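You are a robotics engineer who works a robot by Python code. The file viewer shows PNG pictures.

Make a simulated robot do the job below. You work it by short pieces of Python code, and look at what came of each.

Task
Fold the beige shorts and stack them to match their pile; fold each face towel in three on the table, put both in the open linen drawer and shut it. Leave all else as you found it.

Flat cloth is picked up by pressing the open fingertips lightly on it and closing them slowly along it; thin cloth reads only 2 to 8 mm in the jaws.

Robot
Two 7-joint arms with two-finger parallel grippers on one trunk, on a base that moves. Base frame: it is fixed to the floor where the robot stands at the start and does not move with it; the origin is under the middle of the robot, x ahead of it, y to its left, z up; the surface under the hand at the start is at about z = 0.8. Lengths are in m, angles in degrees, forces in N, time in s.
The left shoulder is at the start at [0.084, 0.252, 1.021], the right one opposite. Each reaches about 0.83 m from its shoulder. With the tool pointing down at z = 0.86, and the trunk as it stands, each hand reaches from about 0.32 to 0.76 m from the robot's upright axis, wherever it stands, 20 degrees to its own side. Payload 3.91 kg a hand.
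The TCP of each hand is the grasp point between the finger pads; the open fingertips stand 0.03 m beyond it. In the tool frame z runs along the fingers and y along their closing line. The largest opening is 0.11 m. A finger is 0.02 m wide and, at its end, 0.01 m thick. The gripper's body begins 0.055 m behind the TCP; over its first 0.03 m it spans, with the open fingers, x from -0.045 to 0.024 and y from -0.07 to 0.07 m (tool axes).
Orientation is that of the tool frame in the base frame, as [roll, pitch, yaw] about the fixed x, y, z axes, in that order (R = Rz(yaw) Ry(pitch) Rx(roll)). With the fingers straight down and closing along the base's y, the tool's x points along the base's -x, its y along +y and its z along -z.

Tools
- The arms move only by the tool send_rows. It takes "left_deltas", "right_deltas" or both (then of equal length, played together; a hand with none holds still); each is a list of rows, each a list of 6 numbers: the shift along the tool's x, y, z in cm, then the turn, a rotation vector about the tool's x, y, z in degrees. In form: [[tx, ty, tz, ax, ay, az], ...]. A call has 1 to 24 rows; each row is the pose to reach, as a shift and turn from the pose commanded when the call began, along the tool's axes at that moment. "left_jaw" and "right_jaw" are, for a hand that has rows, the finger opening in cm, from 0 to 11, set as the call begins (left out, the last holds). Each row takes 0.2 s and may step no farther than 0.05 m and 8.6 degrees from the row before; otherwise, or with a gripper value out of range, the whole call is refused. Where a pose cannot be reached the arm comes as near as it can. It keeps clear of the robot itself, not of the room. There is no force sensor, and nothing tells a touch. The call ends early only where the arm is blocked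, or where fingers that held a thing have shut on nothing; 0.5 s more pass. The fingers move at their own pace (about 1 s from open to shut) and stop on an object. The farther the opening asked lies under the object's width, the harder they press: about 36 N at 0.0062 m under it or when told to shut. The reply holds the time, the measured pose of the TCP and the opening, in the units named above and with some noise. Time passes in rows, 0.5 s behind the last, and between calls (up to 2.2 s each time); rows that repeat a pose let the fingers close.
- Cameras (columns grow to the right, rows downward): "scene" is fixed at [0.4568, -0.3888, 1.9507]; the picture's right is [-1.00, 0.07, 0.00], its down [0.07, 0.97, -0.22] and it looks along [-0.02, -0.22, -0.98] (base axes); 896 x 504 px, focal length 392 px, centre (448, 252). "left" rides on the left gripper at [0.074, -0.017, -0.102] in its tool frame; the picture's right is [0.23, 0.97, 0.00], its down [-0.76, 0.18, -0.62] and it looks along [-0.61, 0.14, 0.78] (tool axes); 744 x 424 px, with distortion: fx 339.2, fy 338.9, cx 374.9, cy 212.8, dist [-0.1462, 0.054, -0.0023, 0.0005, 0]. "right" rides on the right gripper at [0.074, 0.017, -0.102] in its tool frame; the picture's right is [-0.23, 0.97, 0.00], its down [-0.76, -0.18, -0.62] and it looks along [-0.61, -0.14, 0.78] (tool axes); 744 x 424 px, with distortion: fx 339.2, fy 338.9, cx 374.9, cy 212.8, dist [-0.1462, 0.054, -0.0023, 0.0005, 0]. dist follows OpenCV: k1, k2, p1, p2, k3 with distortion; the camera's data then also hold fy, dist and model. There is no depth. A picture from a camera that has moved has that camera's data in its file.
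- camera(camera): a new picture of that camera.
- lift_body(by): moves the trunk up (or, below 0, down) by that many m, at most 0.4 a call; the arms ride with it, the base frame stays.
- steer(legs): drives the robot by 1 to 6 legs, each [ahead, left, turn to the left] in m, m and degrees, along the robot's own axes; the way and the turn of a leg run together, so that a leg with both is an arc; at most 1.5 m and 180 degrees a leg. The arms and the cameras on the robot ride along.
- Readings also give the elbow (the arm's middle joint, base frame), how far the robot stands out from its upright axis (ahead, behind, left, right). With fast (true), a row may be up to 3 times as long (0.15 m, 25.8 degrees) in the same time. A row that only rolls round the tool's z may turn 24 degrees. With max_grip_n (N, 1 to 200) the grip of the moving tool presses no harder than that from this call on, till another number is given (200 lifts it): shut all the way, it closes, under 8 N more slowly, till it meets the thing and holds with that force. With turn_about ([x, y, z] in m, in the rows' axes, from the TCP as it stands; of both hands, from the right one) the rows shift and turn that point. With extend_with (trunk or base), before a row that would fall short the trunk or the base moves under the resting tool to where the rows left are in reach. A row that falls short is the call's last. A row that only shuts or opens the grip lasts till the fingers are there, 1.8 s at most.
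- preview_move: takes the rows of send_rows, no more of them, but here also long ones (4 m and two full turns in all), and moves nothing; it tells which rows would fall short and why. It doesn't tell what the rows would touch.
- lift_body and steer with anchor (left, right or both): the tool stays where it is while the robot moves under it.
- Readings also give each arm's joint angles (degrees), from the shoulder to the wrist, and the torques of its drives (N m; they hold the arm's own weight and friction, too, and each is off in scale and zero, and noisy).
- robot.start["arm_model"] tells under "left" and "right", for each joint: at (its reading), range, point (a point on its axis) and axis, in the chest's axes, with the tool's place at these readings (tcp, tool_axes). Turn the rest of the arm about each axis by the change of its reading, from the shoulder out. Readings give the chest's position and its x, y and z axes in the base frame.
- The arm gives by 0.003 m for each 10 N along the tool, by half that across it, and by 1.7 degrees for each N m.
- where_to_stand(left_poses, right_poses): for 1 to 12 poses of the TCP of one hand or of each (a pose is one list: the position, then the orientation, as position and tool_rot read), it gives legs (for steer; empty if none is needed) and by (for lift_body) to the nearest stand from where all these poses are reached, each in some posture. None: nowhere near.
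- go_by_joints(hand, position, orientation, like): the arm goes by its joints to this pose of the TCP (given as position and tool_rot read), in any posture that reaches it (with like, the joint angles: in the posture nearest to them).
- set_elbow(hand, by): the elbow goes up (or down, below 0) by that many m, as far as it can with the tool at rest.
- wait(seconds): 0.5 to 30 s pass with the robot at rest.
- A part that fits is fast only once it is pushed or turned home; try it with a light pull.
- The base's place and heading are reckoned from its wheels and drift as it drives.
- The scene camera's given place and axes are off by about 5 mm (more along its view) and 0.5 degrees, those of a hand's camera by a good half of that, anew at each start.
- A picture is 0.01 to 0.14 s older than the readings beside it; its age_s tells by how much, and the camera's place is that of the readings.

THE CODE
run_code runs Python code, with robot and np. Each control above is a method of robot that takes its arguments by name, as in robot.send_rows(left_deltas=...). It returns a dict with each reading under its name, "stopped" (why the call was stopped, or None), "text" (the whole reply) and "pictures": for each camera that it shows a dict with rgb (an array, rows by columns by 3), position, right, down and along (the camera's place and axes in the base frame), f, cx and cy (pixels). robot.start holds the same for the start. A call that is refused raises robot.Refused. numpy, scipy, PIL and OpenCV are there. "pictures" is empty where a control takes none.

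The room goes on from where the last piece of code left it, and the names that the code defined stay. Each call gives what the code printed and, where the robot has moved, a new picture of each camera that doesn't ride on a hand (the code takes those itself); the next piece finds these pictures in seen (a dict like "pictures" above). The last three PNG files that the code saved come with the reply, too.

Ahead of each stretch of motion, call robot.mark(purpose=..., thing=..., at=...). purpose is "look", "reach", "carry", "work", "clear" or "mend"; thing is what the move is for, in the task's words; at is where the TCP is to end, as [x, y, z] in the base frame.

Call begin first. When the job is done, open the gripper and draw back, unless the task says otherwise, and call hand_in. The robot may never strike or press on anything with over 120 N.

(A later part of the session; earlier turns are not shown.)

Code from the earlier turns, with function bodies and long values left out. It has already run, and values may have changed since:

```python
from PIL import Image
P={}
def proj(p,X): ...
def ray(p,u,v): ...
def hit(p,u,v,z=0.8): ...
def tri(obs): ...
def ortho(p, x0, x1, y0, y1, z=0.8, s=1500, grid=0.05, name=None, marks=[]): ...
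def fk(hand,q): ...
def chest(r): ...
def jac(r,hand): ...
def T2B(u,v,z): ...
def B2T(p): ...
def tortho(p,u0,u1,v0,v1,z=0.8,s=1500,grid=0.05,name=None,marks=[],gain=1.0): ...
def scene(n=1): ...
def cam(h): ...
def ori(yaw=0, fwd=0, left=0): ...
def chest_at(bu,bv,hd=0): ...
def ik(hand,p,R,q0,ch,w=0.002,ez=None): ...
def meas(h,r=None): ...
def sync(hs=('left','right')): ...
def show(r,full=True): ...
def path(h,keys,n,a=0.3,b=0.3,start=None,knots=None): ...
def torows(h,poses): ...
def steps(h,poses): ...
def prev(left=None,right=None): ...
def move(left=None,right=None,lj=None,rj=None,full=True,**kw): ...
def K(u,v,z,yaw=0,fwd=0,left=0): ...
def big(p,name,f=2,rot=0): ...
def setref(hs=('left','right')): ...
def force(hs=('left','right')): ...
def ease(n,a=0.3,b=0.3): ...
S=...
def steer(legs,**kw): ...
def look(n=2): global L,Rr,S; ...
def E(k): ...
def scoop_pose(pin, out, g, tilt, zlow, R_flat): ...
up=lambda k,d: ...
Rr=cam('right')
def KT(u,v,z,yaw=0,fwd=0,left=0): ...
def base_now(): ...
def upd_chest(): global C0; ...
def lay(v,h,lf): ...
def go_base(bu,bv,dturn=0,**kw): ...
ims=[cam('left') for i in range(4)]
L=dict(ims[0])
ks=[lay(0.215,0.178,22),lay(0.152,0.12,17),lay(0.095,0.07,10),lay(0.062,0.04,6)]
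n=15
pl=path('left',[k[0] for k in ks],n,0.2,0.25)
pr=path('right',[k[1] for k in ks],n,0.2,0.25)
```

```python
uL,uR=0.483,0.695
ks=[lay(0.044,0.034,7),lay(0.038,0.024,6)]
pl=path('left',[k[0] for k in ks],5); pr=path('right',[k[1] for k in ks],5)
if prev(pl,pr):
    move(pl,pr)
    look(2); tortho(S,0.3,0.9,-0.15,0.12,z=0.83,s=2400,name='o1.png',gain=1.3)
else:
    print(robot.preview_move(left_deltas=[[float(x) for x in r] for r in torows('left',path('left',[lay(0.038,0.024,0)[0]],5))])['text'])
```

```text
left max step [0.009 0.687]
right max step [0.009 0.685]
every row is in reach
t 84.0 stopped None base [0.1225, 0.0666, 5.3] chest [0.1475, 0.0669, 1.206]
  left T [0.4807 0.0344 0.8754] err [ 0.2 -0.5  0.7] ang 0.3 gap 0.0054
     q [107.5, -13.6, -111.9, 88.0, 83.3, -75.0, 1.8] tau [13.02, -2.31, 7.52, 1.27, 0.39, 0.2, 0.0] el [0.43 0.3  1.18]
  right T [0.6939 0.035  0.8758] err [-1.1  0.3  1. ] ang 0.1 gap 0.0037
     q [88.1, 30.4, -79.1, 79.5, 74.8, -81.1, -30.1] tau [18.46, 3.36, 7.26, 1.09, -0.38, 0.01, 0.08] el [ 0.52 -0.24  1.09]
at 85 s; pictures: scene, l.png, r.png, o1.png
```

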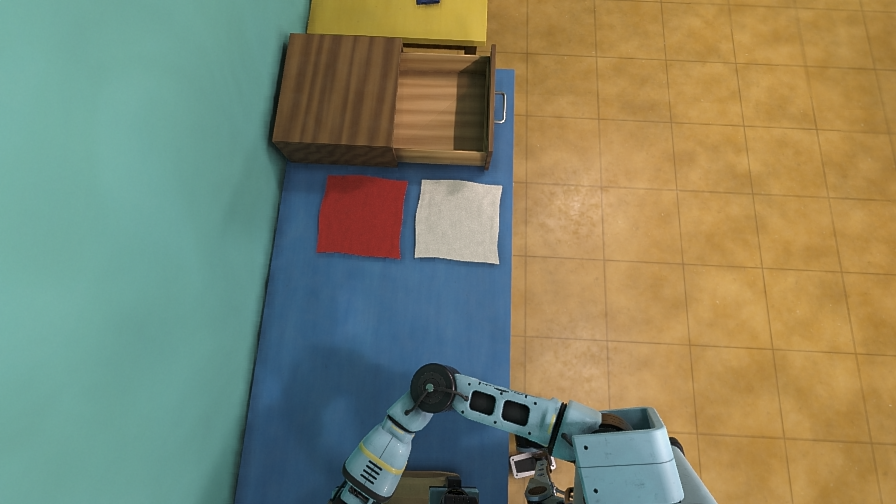

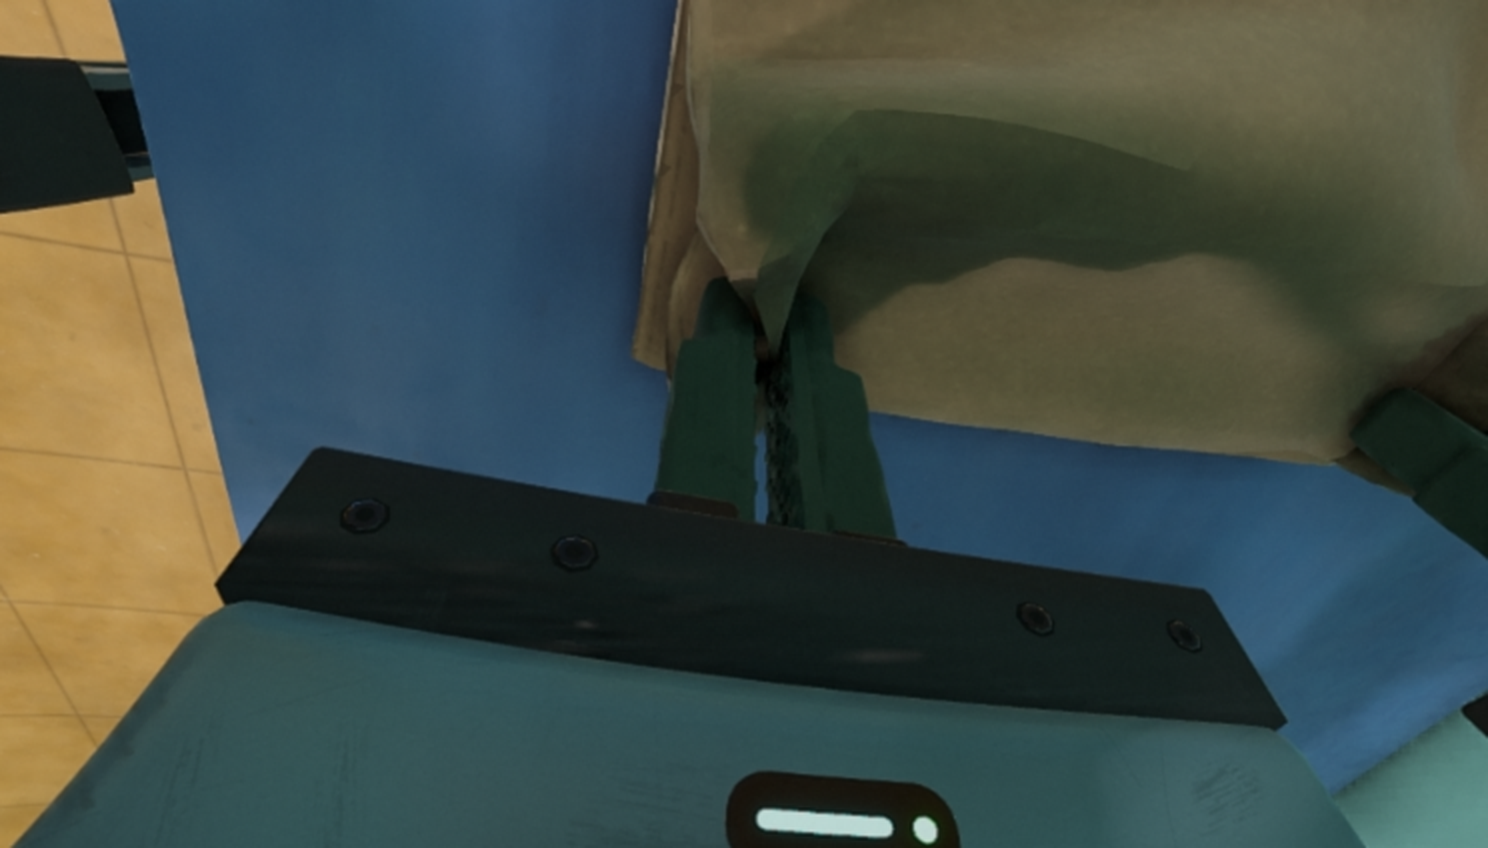

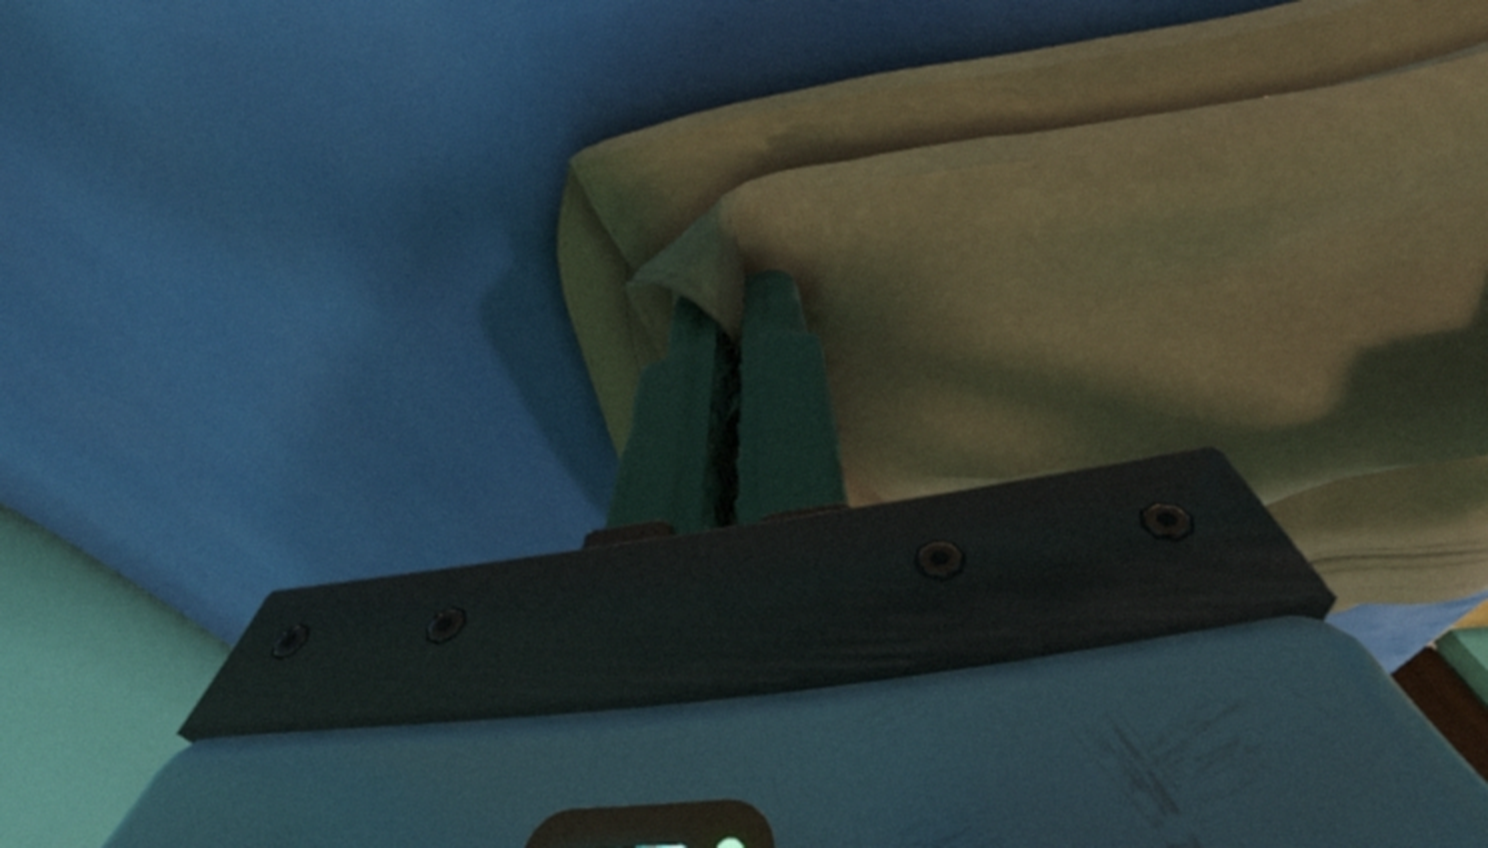

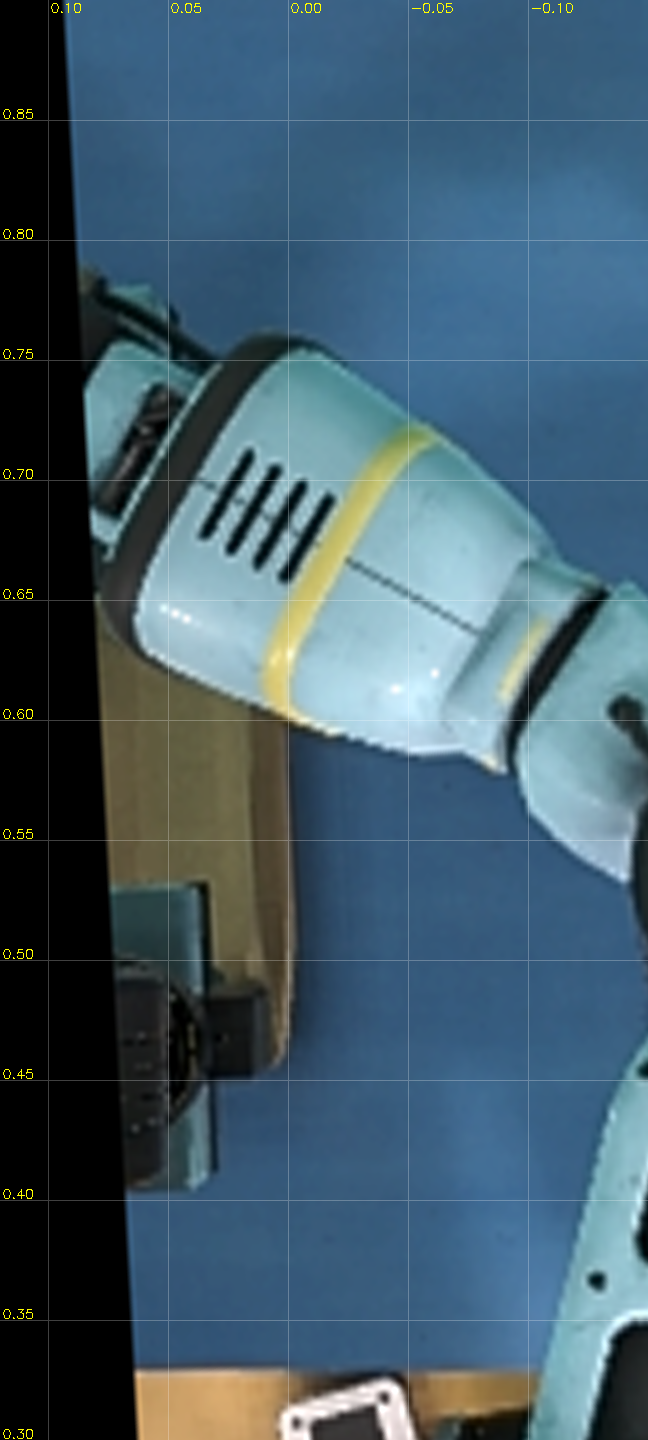

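```python
robot.mark(purpose='clear',thing='beige shorts',at=list(T2B(0.46,0.10,1.0)))
n=12
pl=path('left',[KT(0.462,0.039,0.848,-90,4,5),KT(0.443,0.042,0.856,-90,2,3),KT(0.44,0.06,0.91,-90,0,0),KT(0.47,0.11,0.99,-90,0,0)],n,0.1,0.25,knots=[0,0.2,0.38,0.62,1])
pr=path('right',[KT(0.716,0.039,0.848,90,0,5),KT(0.735,0.042,0.856,90,0,3),KT(0.738,0.045,0.91,90,0,0),KT(0.71,0.06,0.99,90,0,0)],n,0.1,0.25,knots=[0,0.2,0.38,0.62,1])
if prev(pl,pr):
    move(pl,pr,lj=5.5,rj=5.5)
    look(2); tortho(Rr,0.35,0.9,-0.08,0.4,z=0.84,s=2000,name='o1.png',gain=1.4)
```

```text
left max step [0.027 1.587]
right max step [0.026 1.263]
every row is in reach
t 88.0 stopped None base [0.1225, 0.0666, 5.3] chest [0.147, 0.0662, 1.2073]
  left T [0.4696 0.1096 1.0201] err [-0.5 -0.3  0.1] ang 0.3 gap 0.0551
     q [119.4, 6.2, -97.7, 106.7, 97.5, -81.1, -3.2] tau [14.99, -0.55, 8.36, -0.69, -0.01, -0.16, -0.12] el [0.42 0.41 1.25]
  right T [0.7097 0.0593 1.0209] err [-0.4 -0.6  0.9] ang 0.2 gap 0.0554
     q [102.8, 23.9, -76.9, 74.9, 81.4, -98.2, -28.1] tau [19.84, 0.72, 7.79, 0.82, 0.13, -0.09, 0.08] el [ 0.54 -0.2   1.17]
at 88 s; pictures: scene, l.png, r.png, o1.png
```

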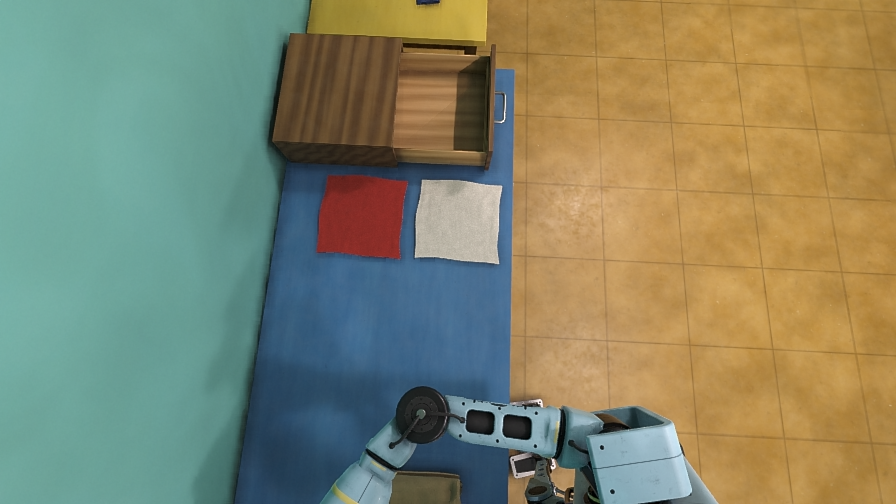

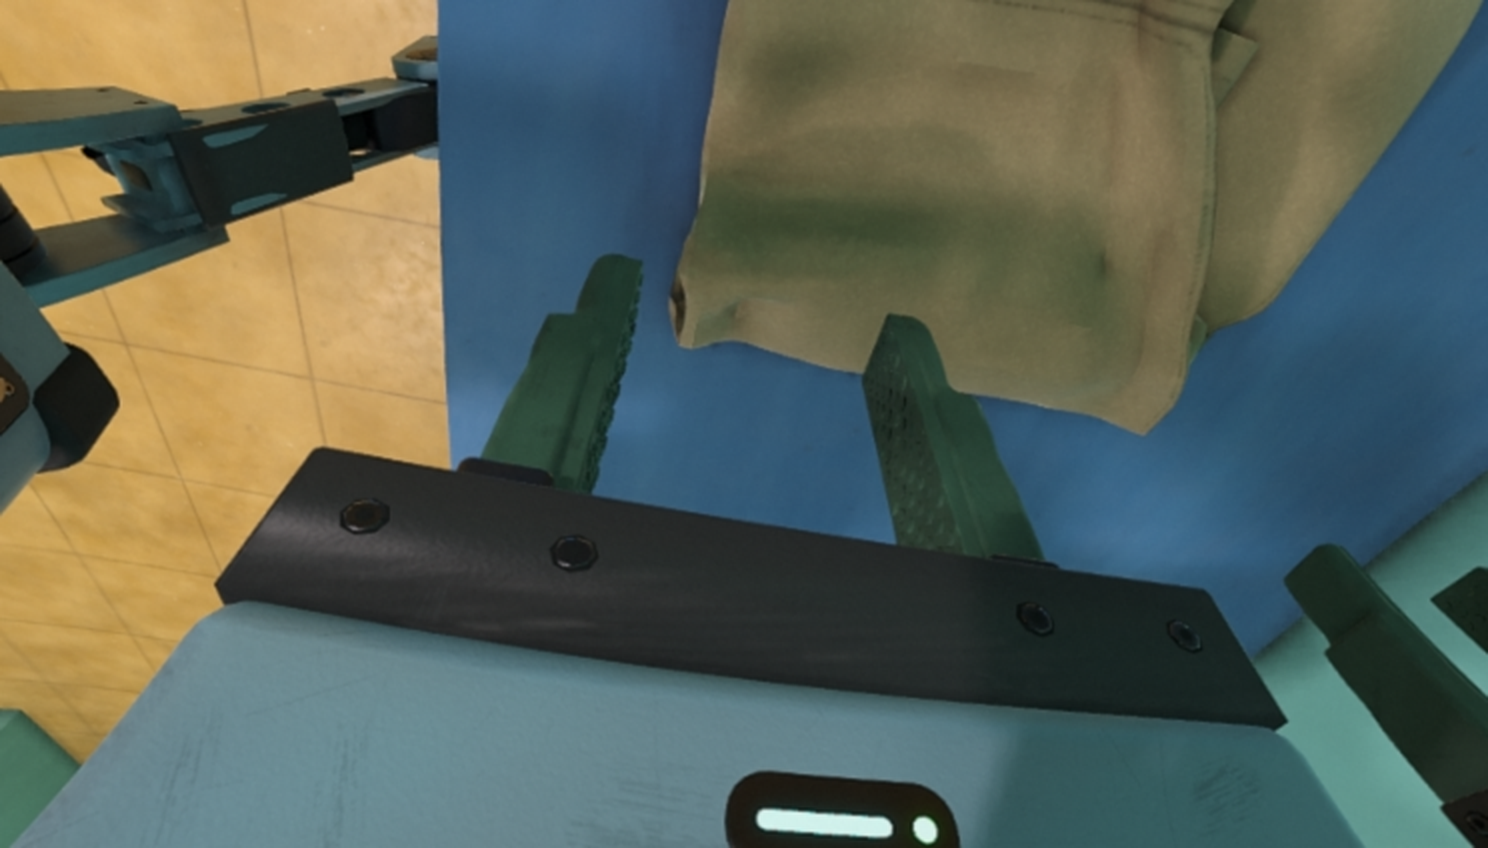

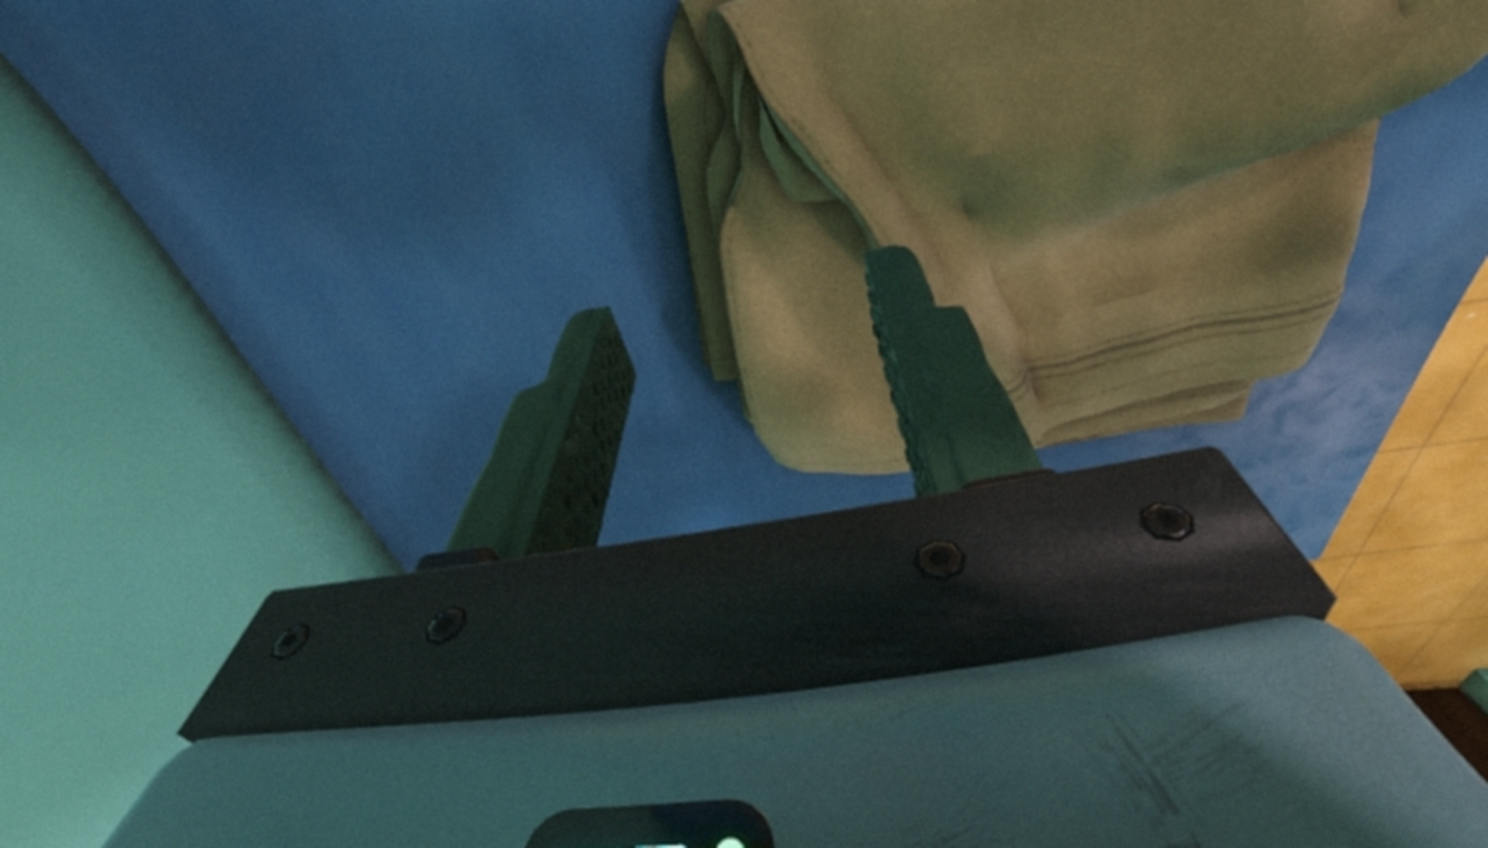

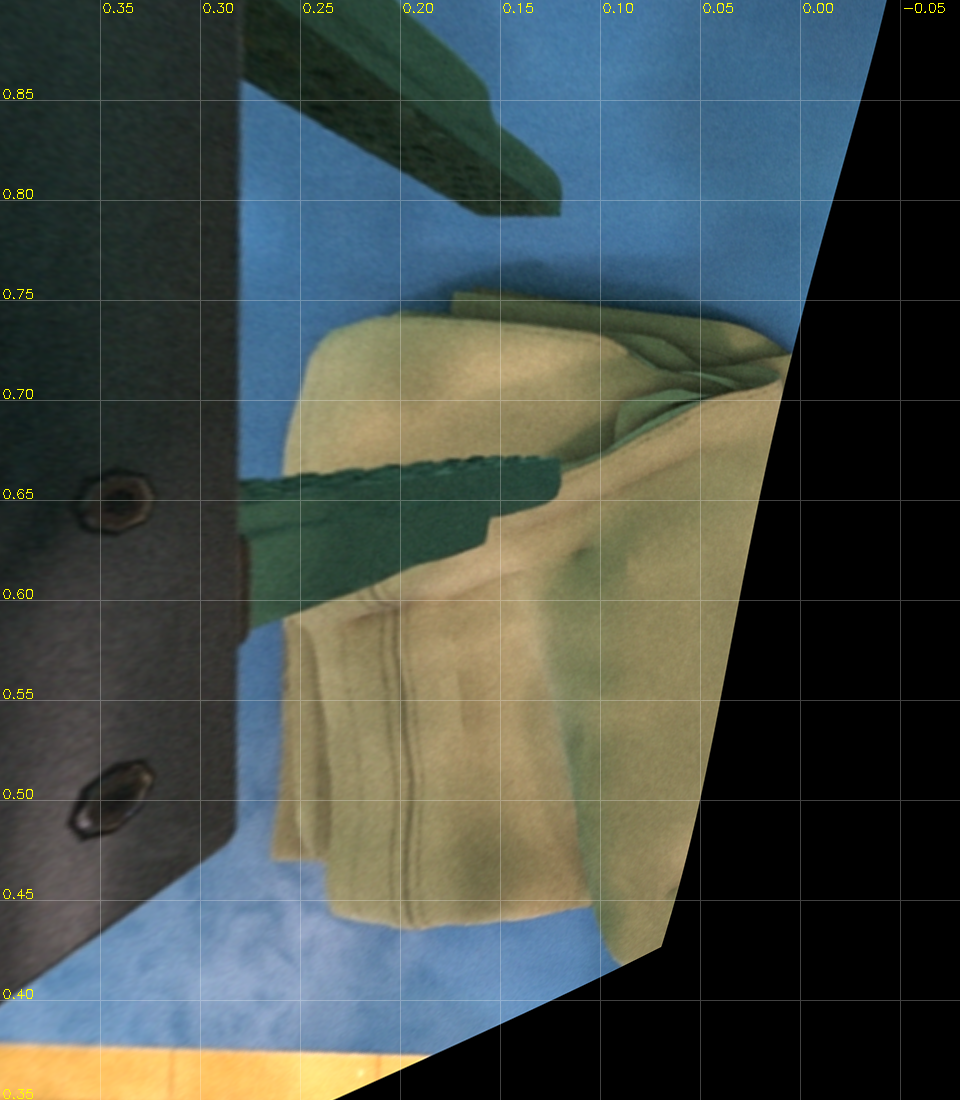

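```python
robot.mark(purpose='look',thing='beige shorts',at=list(T2B(0.61,0.28,1.0)))
pl=path('left',[K(0.61,0.28,1.0,-90,0,0)],8)
if prev(pl):
    move(pl,lj=11)
    L=cam('left');big(L,'l.png',rot=180); tortho(L,0.38,0.85,-0.08,0.36,z=0.835,s=2400,name='o1.png',gain=1.3)
```

```text
left max step [0.039 0.   ]
every row is in reach
t 89.9 stopped None base [0.1225, 0.0666, 5.3] chest [0.1475, 0.0667, 1.2065]
  left T [0.6095 0.2798 0.9999] err [-0.5 -0.1 -0.1] ang 0.3 gap 0.1095
     q [115.9, 21.8, -101.0, 85.9, 96.5, -81.8, -39.5] tau [18.66, -1.08, 8.4, -0.27, -0.1, -0.09, 0.01] el [0.39 0.5  1.23]
  right T [0.7098 0.0594 1.0205] err [-0.2 -0.5  0.5] ang 0.2 gap 0.0554
     q [102.9, 23.9, -76.9, 74.9, 81.4, -98.3, -28.1] tau [19.81, 0.5, 7.79, 1.08, 0.06, -0.1, 0.09] el [ 0.54 -0.2   1.17]
at 90 s; pictures: scene, l.png, o1.png
```

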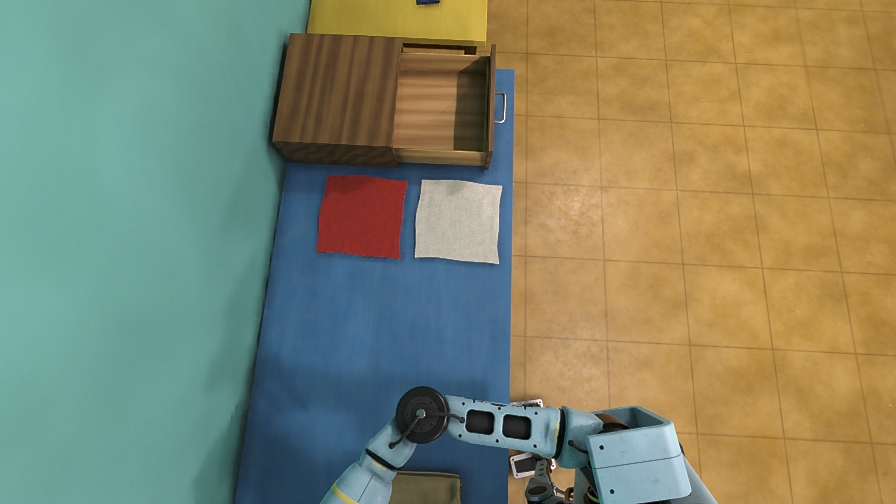

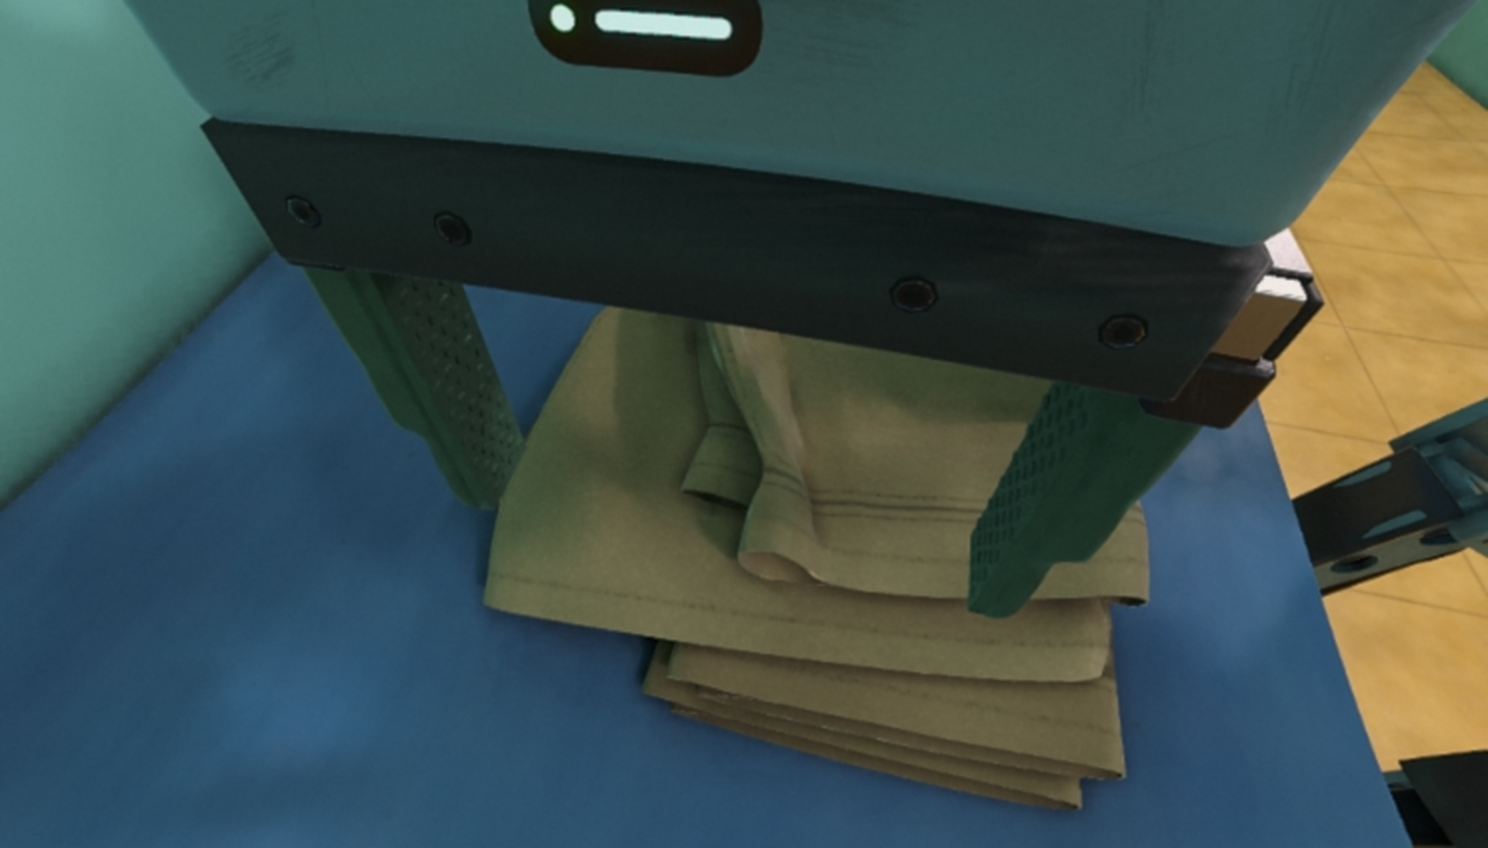

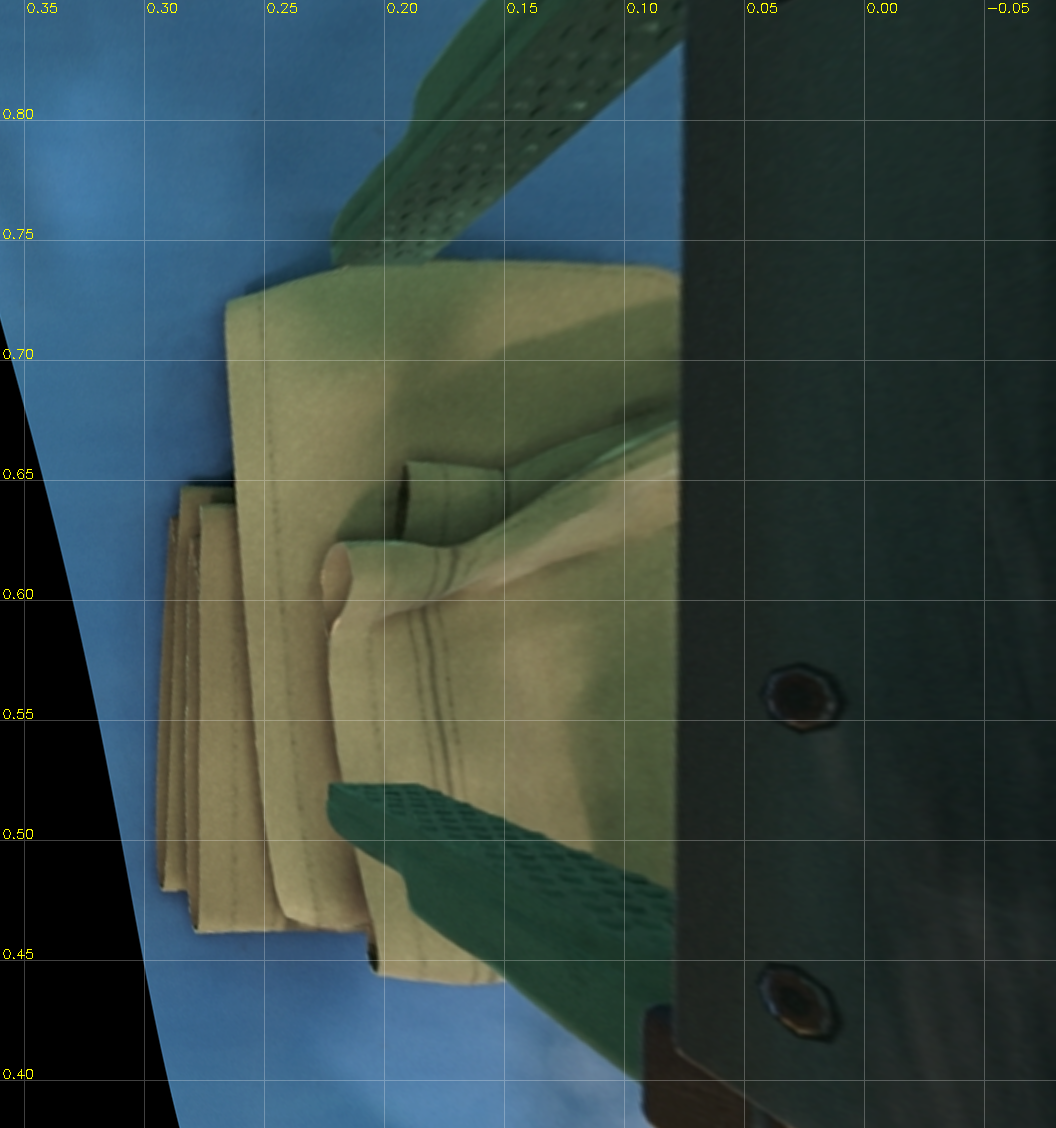

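```python
def avg(h,n=5):
    ims=[cam(h) for i in range(n)]
    p=dict(ims[0]); p['rgb']=np.mean([i['rgb'] for i in ims],0).round().astype(np.uint8); return p
def zoom(p,box,f,name,gain=1.4,rot=0):
    im=Image.fromarray(np.clip(p['rgb']*gain,0,255).astype(np.uint8)).crop(box); im=im.resize((im.width*f,im.height*f),Image.LANCZOS)
    if rot: im=im.rotate(rot,expand=True)
    im.save(name)
Rr=avg('right'); L=avg('left')
zoom(Rr,(300,0,520,250),6,'r.png',1.6)
zoom(L,(160,0,520,280),4,'l.png',1.5,180)
zoom(P['right'],(640,130,744,280),8,'r0.png',2.2)
for px in [(715,380),(745,420),(665,80)]:
    print(px,[B2T(hit(Rr,px[0]/2,px[1]/2,z)).round(3) for z in (0.803,0.815,0.83)])
```

```text
(715, 380) [array([0.762, 0.198, 0.803]), array([0.759, 0.19 , 0.815]), array([0.756, 0.18 , 0.83 ])]
(745, 420) [array([0.752, 0.23 , 0.803]), array([0.75 , 0.221, 0.815]), array([0.747, 0.209, 0.83 ])]
(665, 80) [array([0.742, 0.036, 0.803]), array([0.74 , 0.035, 0.815]), array([0.738, 0.032, 0.83 ])]
at 90 s; pictures: r.png, l.png, r0.png
```

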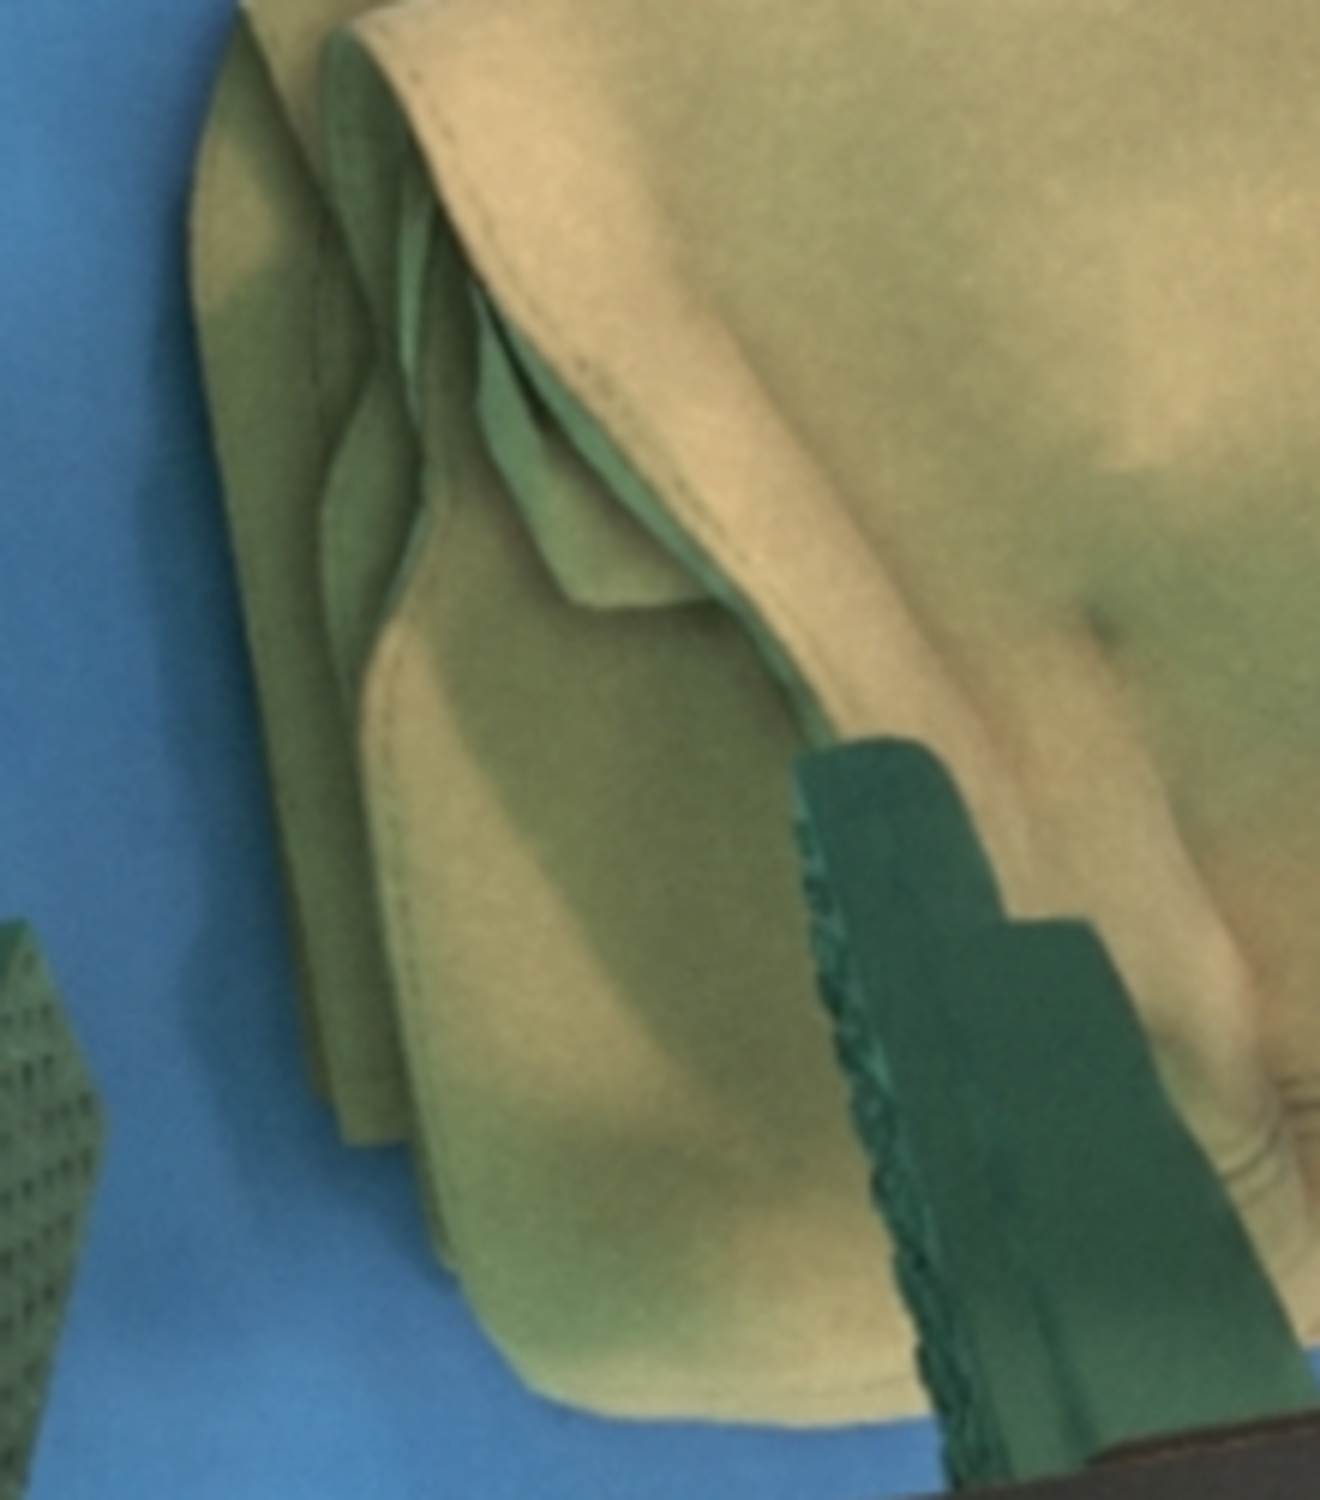

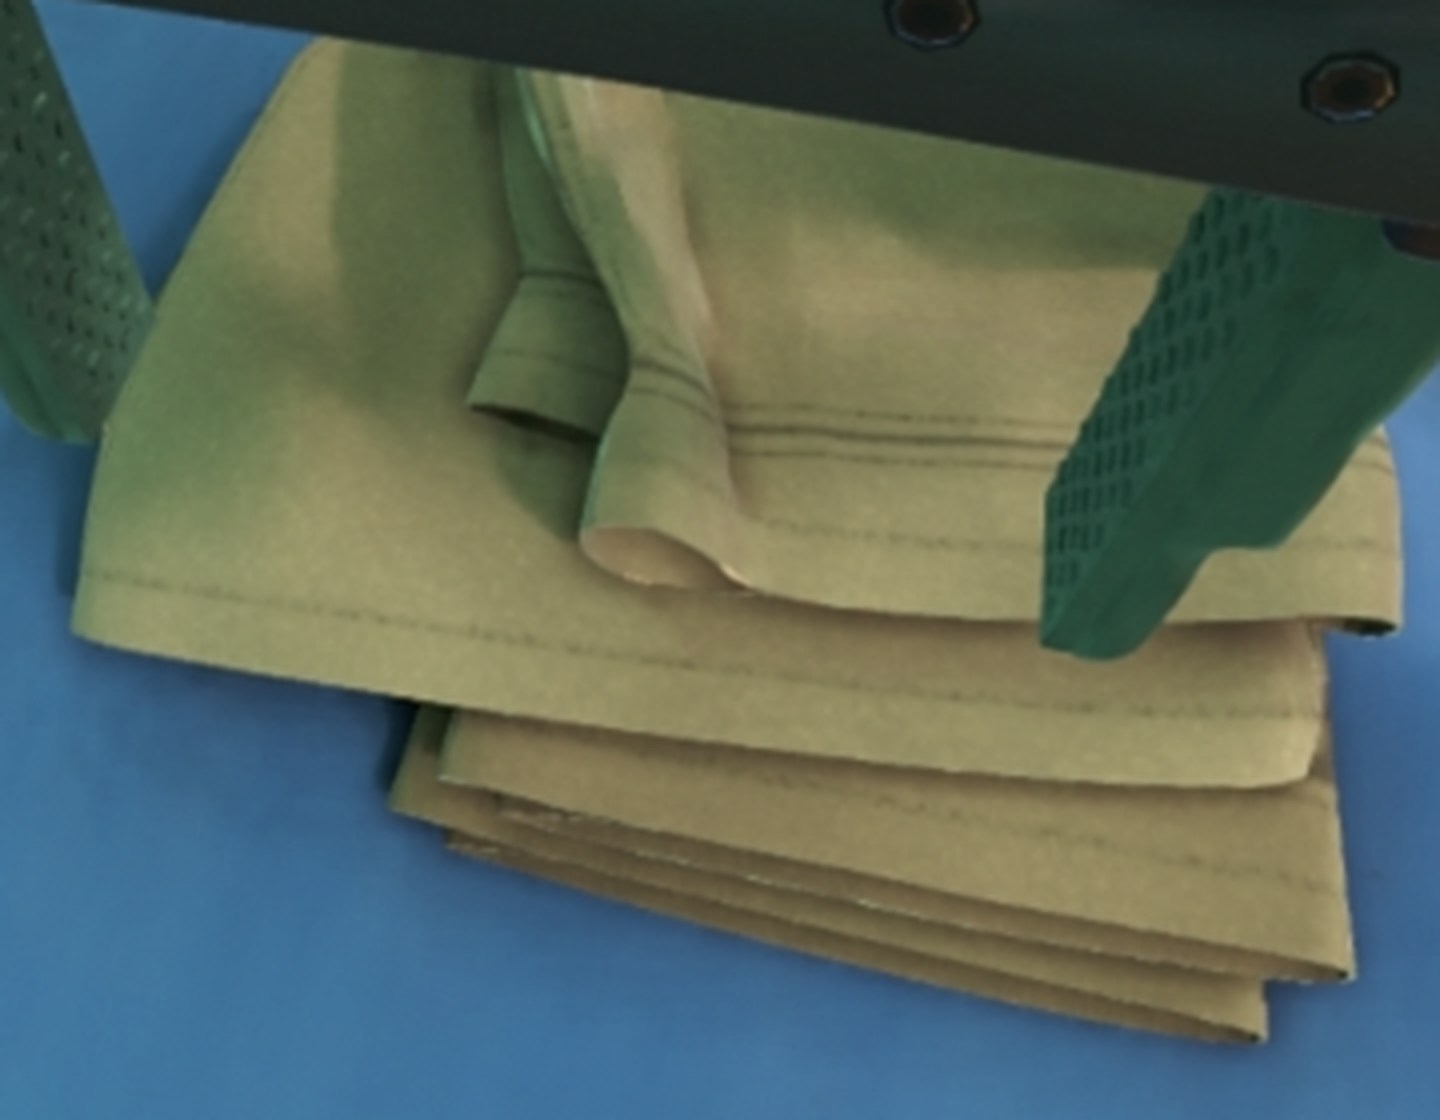

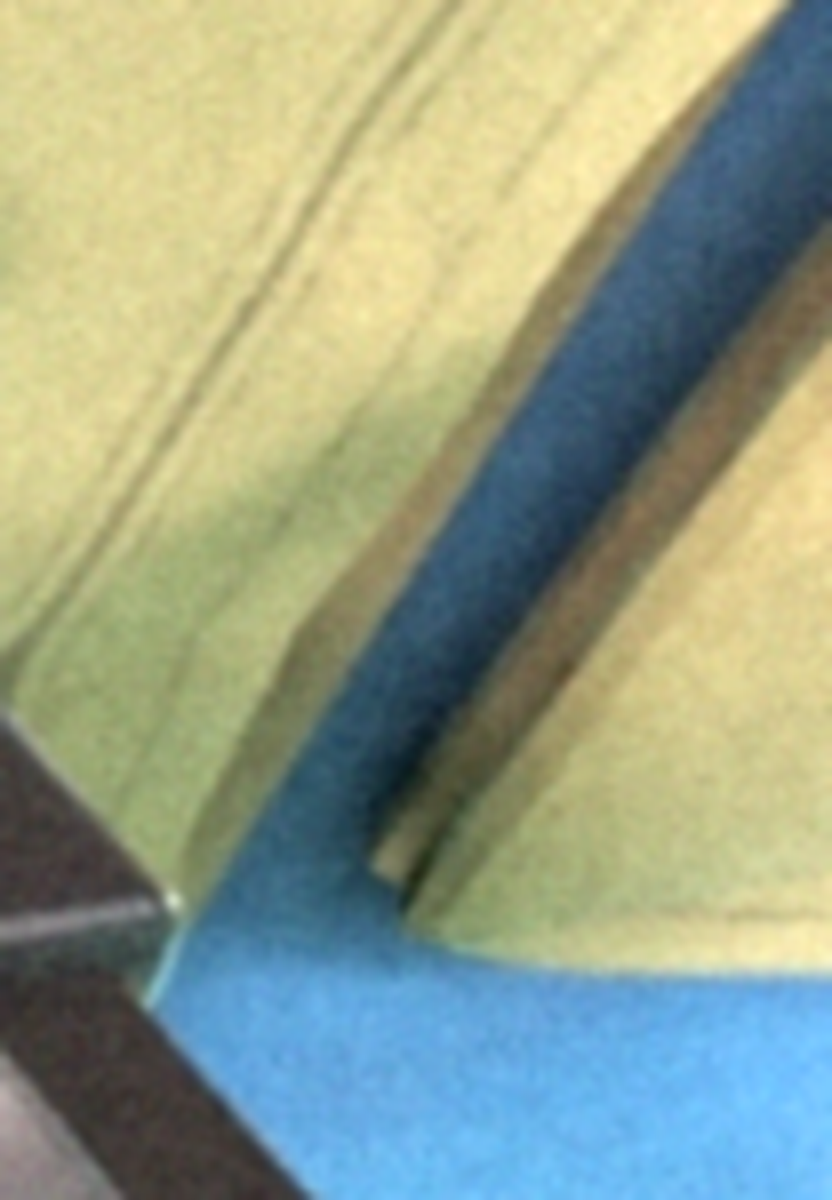

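```python
def lz(x,y): return (520-x/4,280-y/4)   # from the zoomed, turned left picture
def rz(x,y): return (x/2,y/2)
pts={'top stitch near':(lz(1388,447),rz(1338,297)),
'top waist near corner':(lz(1397,630),rz(1303,367)),
'pile waist near corner':(lz(1354,975),rz(1243,418)),
'hem near corner':(lz(1305,778),rz(1252,385)),
'top stitch in curl':(lz(722,428),rz(1028,372)),
'hem far corner':(lz(75,632),rz(790,468))}
for k,(a,b) in pts.items():
    X,res=tri([(L,*a),(Rr,*b)]); print(k,B2T(X).round(3),res)
for k,px in dict(inner_corner=(470,402),inner_stitch=(522,275),top_far=(582,545),top_edge=(900,612)).items():
    print(k,[B2T(hit(L,*lz(*px),z)).round(3) for z in (0.825,0.835,0.845)])
zoom(Rr,(440,100,720,240),5,'r.png',1.5)
L2=L;R2=Rr
```

```text
top stitch near [0.457 0.176 0.863] [array([ 0.1, -0. ]), array([0.1, 0. ])]
top waist near corner [0.459 0.218 0.86 ] [array([ 0.5, -0.1]), array([0.5, 0. ])]
pile waist near corner [0.459 0.276 0.828] [array([ 0.7, -0.1]), array([0.4, 0. ])]
hem near corner [0.47  0.242 0.839] [array([-1.2,  0.2]), array([-1. ,  0.1])]
top stitch in curl [0.599 0.195 0.852] [array([ 0.9, -0.1]), array([ 0.7, -0.2])]
hem far corner [0.731 0.26  0.819] [array([-0.6, -0.1]), array([-0.4,  0.3])]
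inner_corner [array([0.66 , 0.184, 0.825]), array([0.658, 0.19 , 0.835]), array([0.655, 0.196, 0.845])]
inner_stitch [array([0.657, 0.143, 0.825]), array([0.655, 0.15 , 0.835]), array([0.653, 0.158, 0.845])]
top_far [array([0.625, 0.215, 0.825]), array([0.624, 0.22 , 0.835]), array([0.623, 0.225, 0.845])]
top_edge [array([0.553, 0.216, 0.825]), array([0.554, 0.221, 0.835]), array([0.556, 0.226, 0.845])]
at 90 s; pictures: r.png
```

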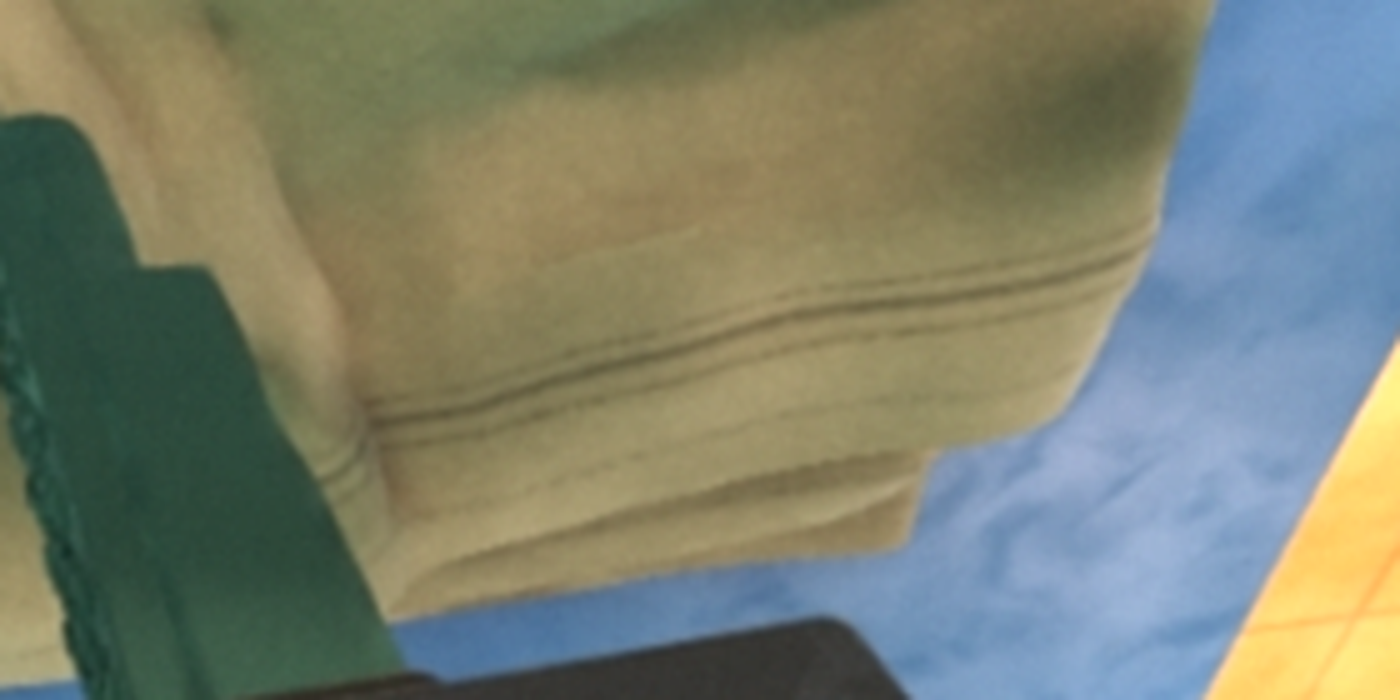

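```python
robot.mark(purpose='mend',thing='beige shorts',at=list(T2B(0.51,0.028,0.872)))
n=16
pl=path('left',[KT(0.53,0.16,0.96,-45,4,0),KT(0.512,0.04,0.93,-5,7,-2),KT(0.512,0.028,0.895,0,7,-2)],n,0.15,0.2)
pr=path('right',[KT(0.70,0.045,0.97,135,-2,0),KT(0.672,0.03,0.93,175,-5,0),KT(0.67,0.028,0.895,180,-5,0)],n,0.15,0.2)
ex_l=[KT(0.512,0.028,0.842,0,7,-2),KT(0.512,0.055,0.842,0,7,-2),KT(0.512,0.0,0.855,0,7,-10)]
ex_r=[KT(0.67,0.028,0.842,180,-5,0),KT(0.67,0.055,0.842,180,-5,0),KT(0.67,0.0,0.855,180,-5,0)]
if prev(pl+ex_l,pr+ex_r):
    move(pl,pr,lj=6.5,rj=6.5)
    look(1)
```

```text
left max step [0.053 8.   ]
right max step [0.057 7.147]
every row is in reach
t 93.6 stopped None base [0.1225, 0.0666, 5.3] chest [0.1477, 0.0664, 1.2061]
  left T [0.5083 0.0286 0.9246] err [-0.1 -0.4 -0.2] ang 0.2 gap 0.0649
     q [110.7, -8.6, -105.9, 90.5, 83.7, -71.7, 88.4] tau [15.09, -0.58, 7.82, 0.0, -0.13, -0.07, -0.06] el [0.44 0.33 1.2 ]
  right T [0.6722 0.0276 0.9251] err [-0.4 -0.4  0.2] ang 0.1 gap 0.0656
     q [94.8, 30.5, -81.7, 82.6, 81.8, -91.2, -116.3] tau [18.5, 1.23, 7.68, 1.14, 0.05, -0.16, 0.19] el [ 0.53 -0.23  1.13]
at 94 s; pictures: scene, l.png, r.png
```

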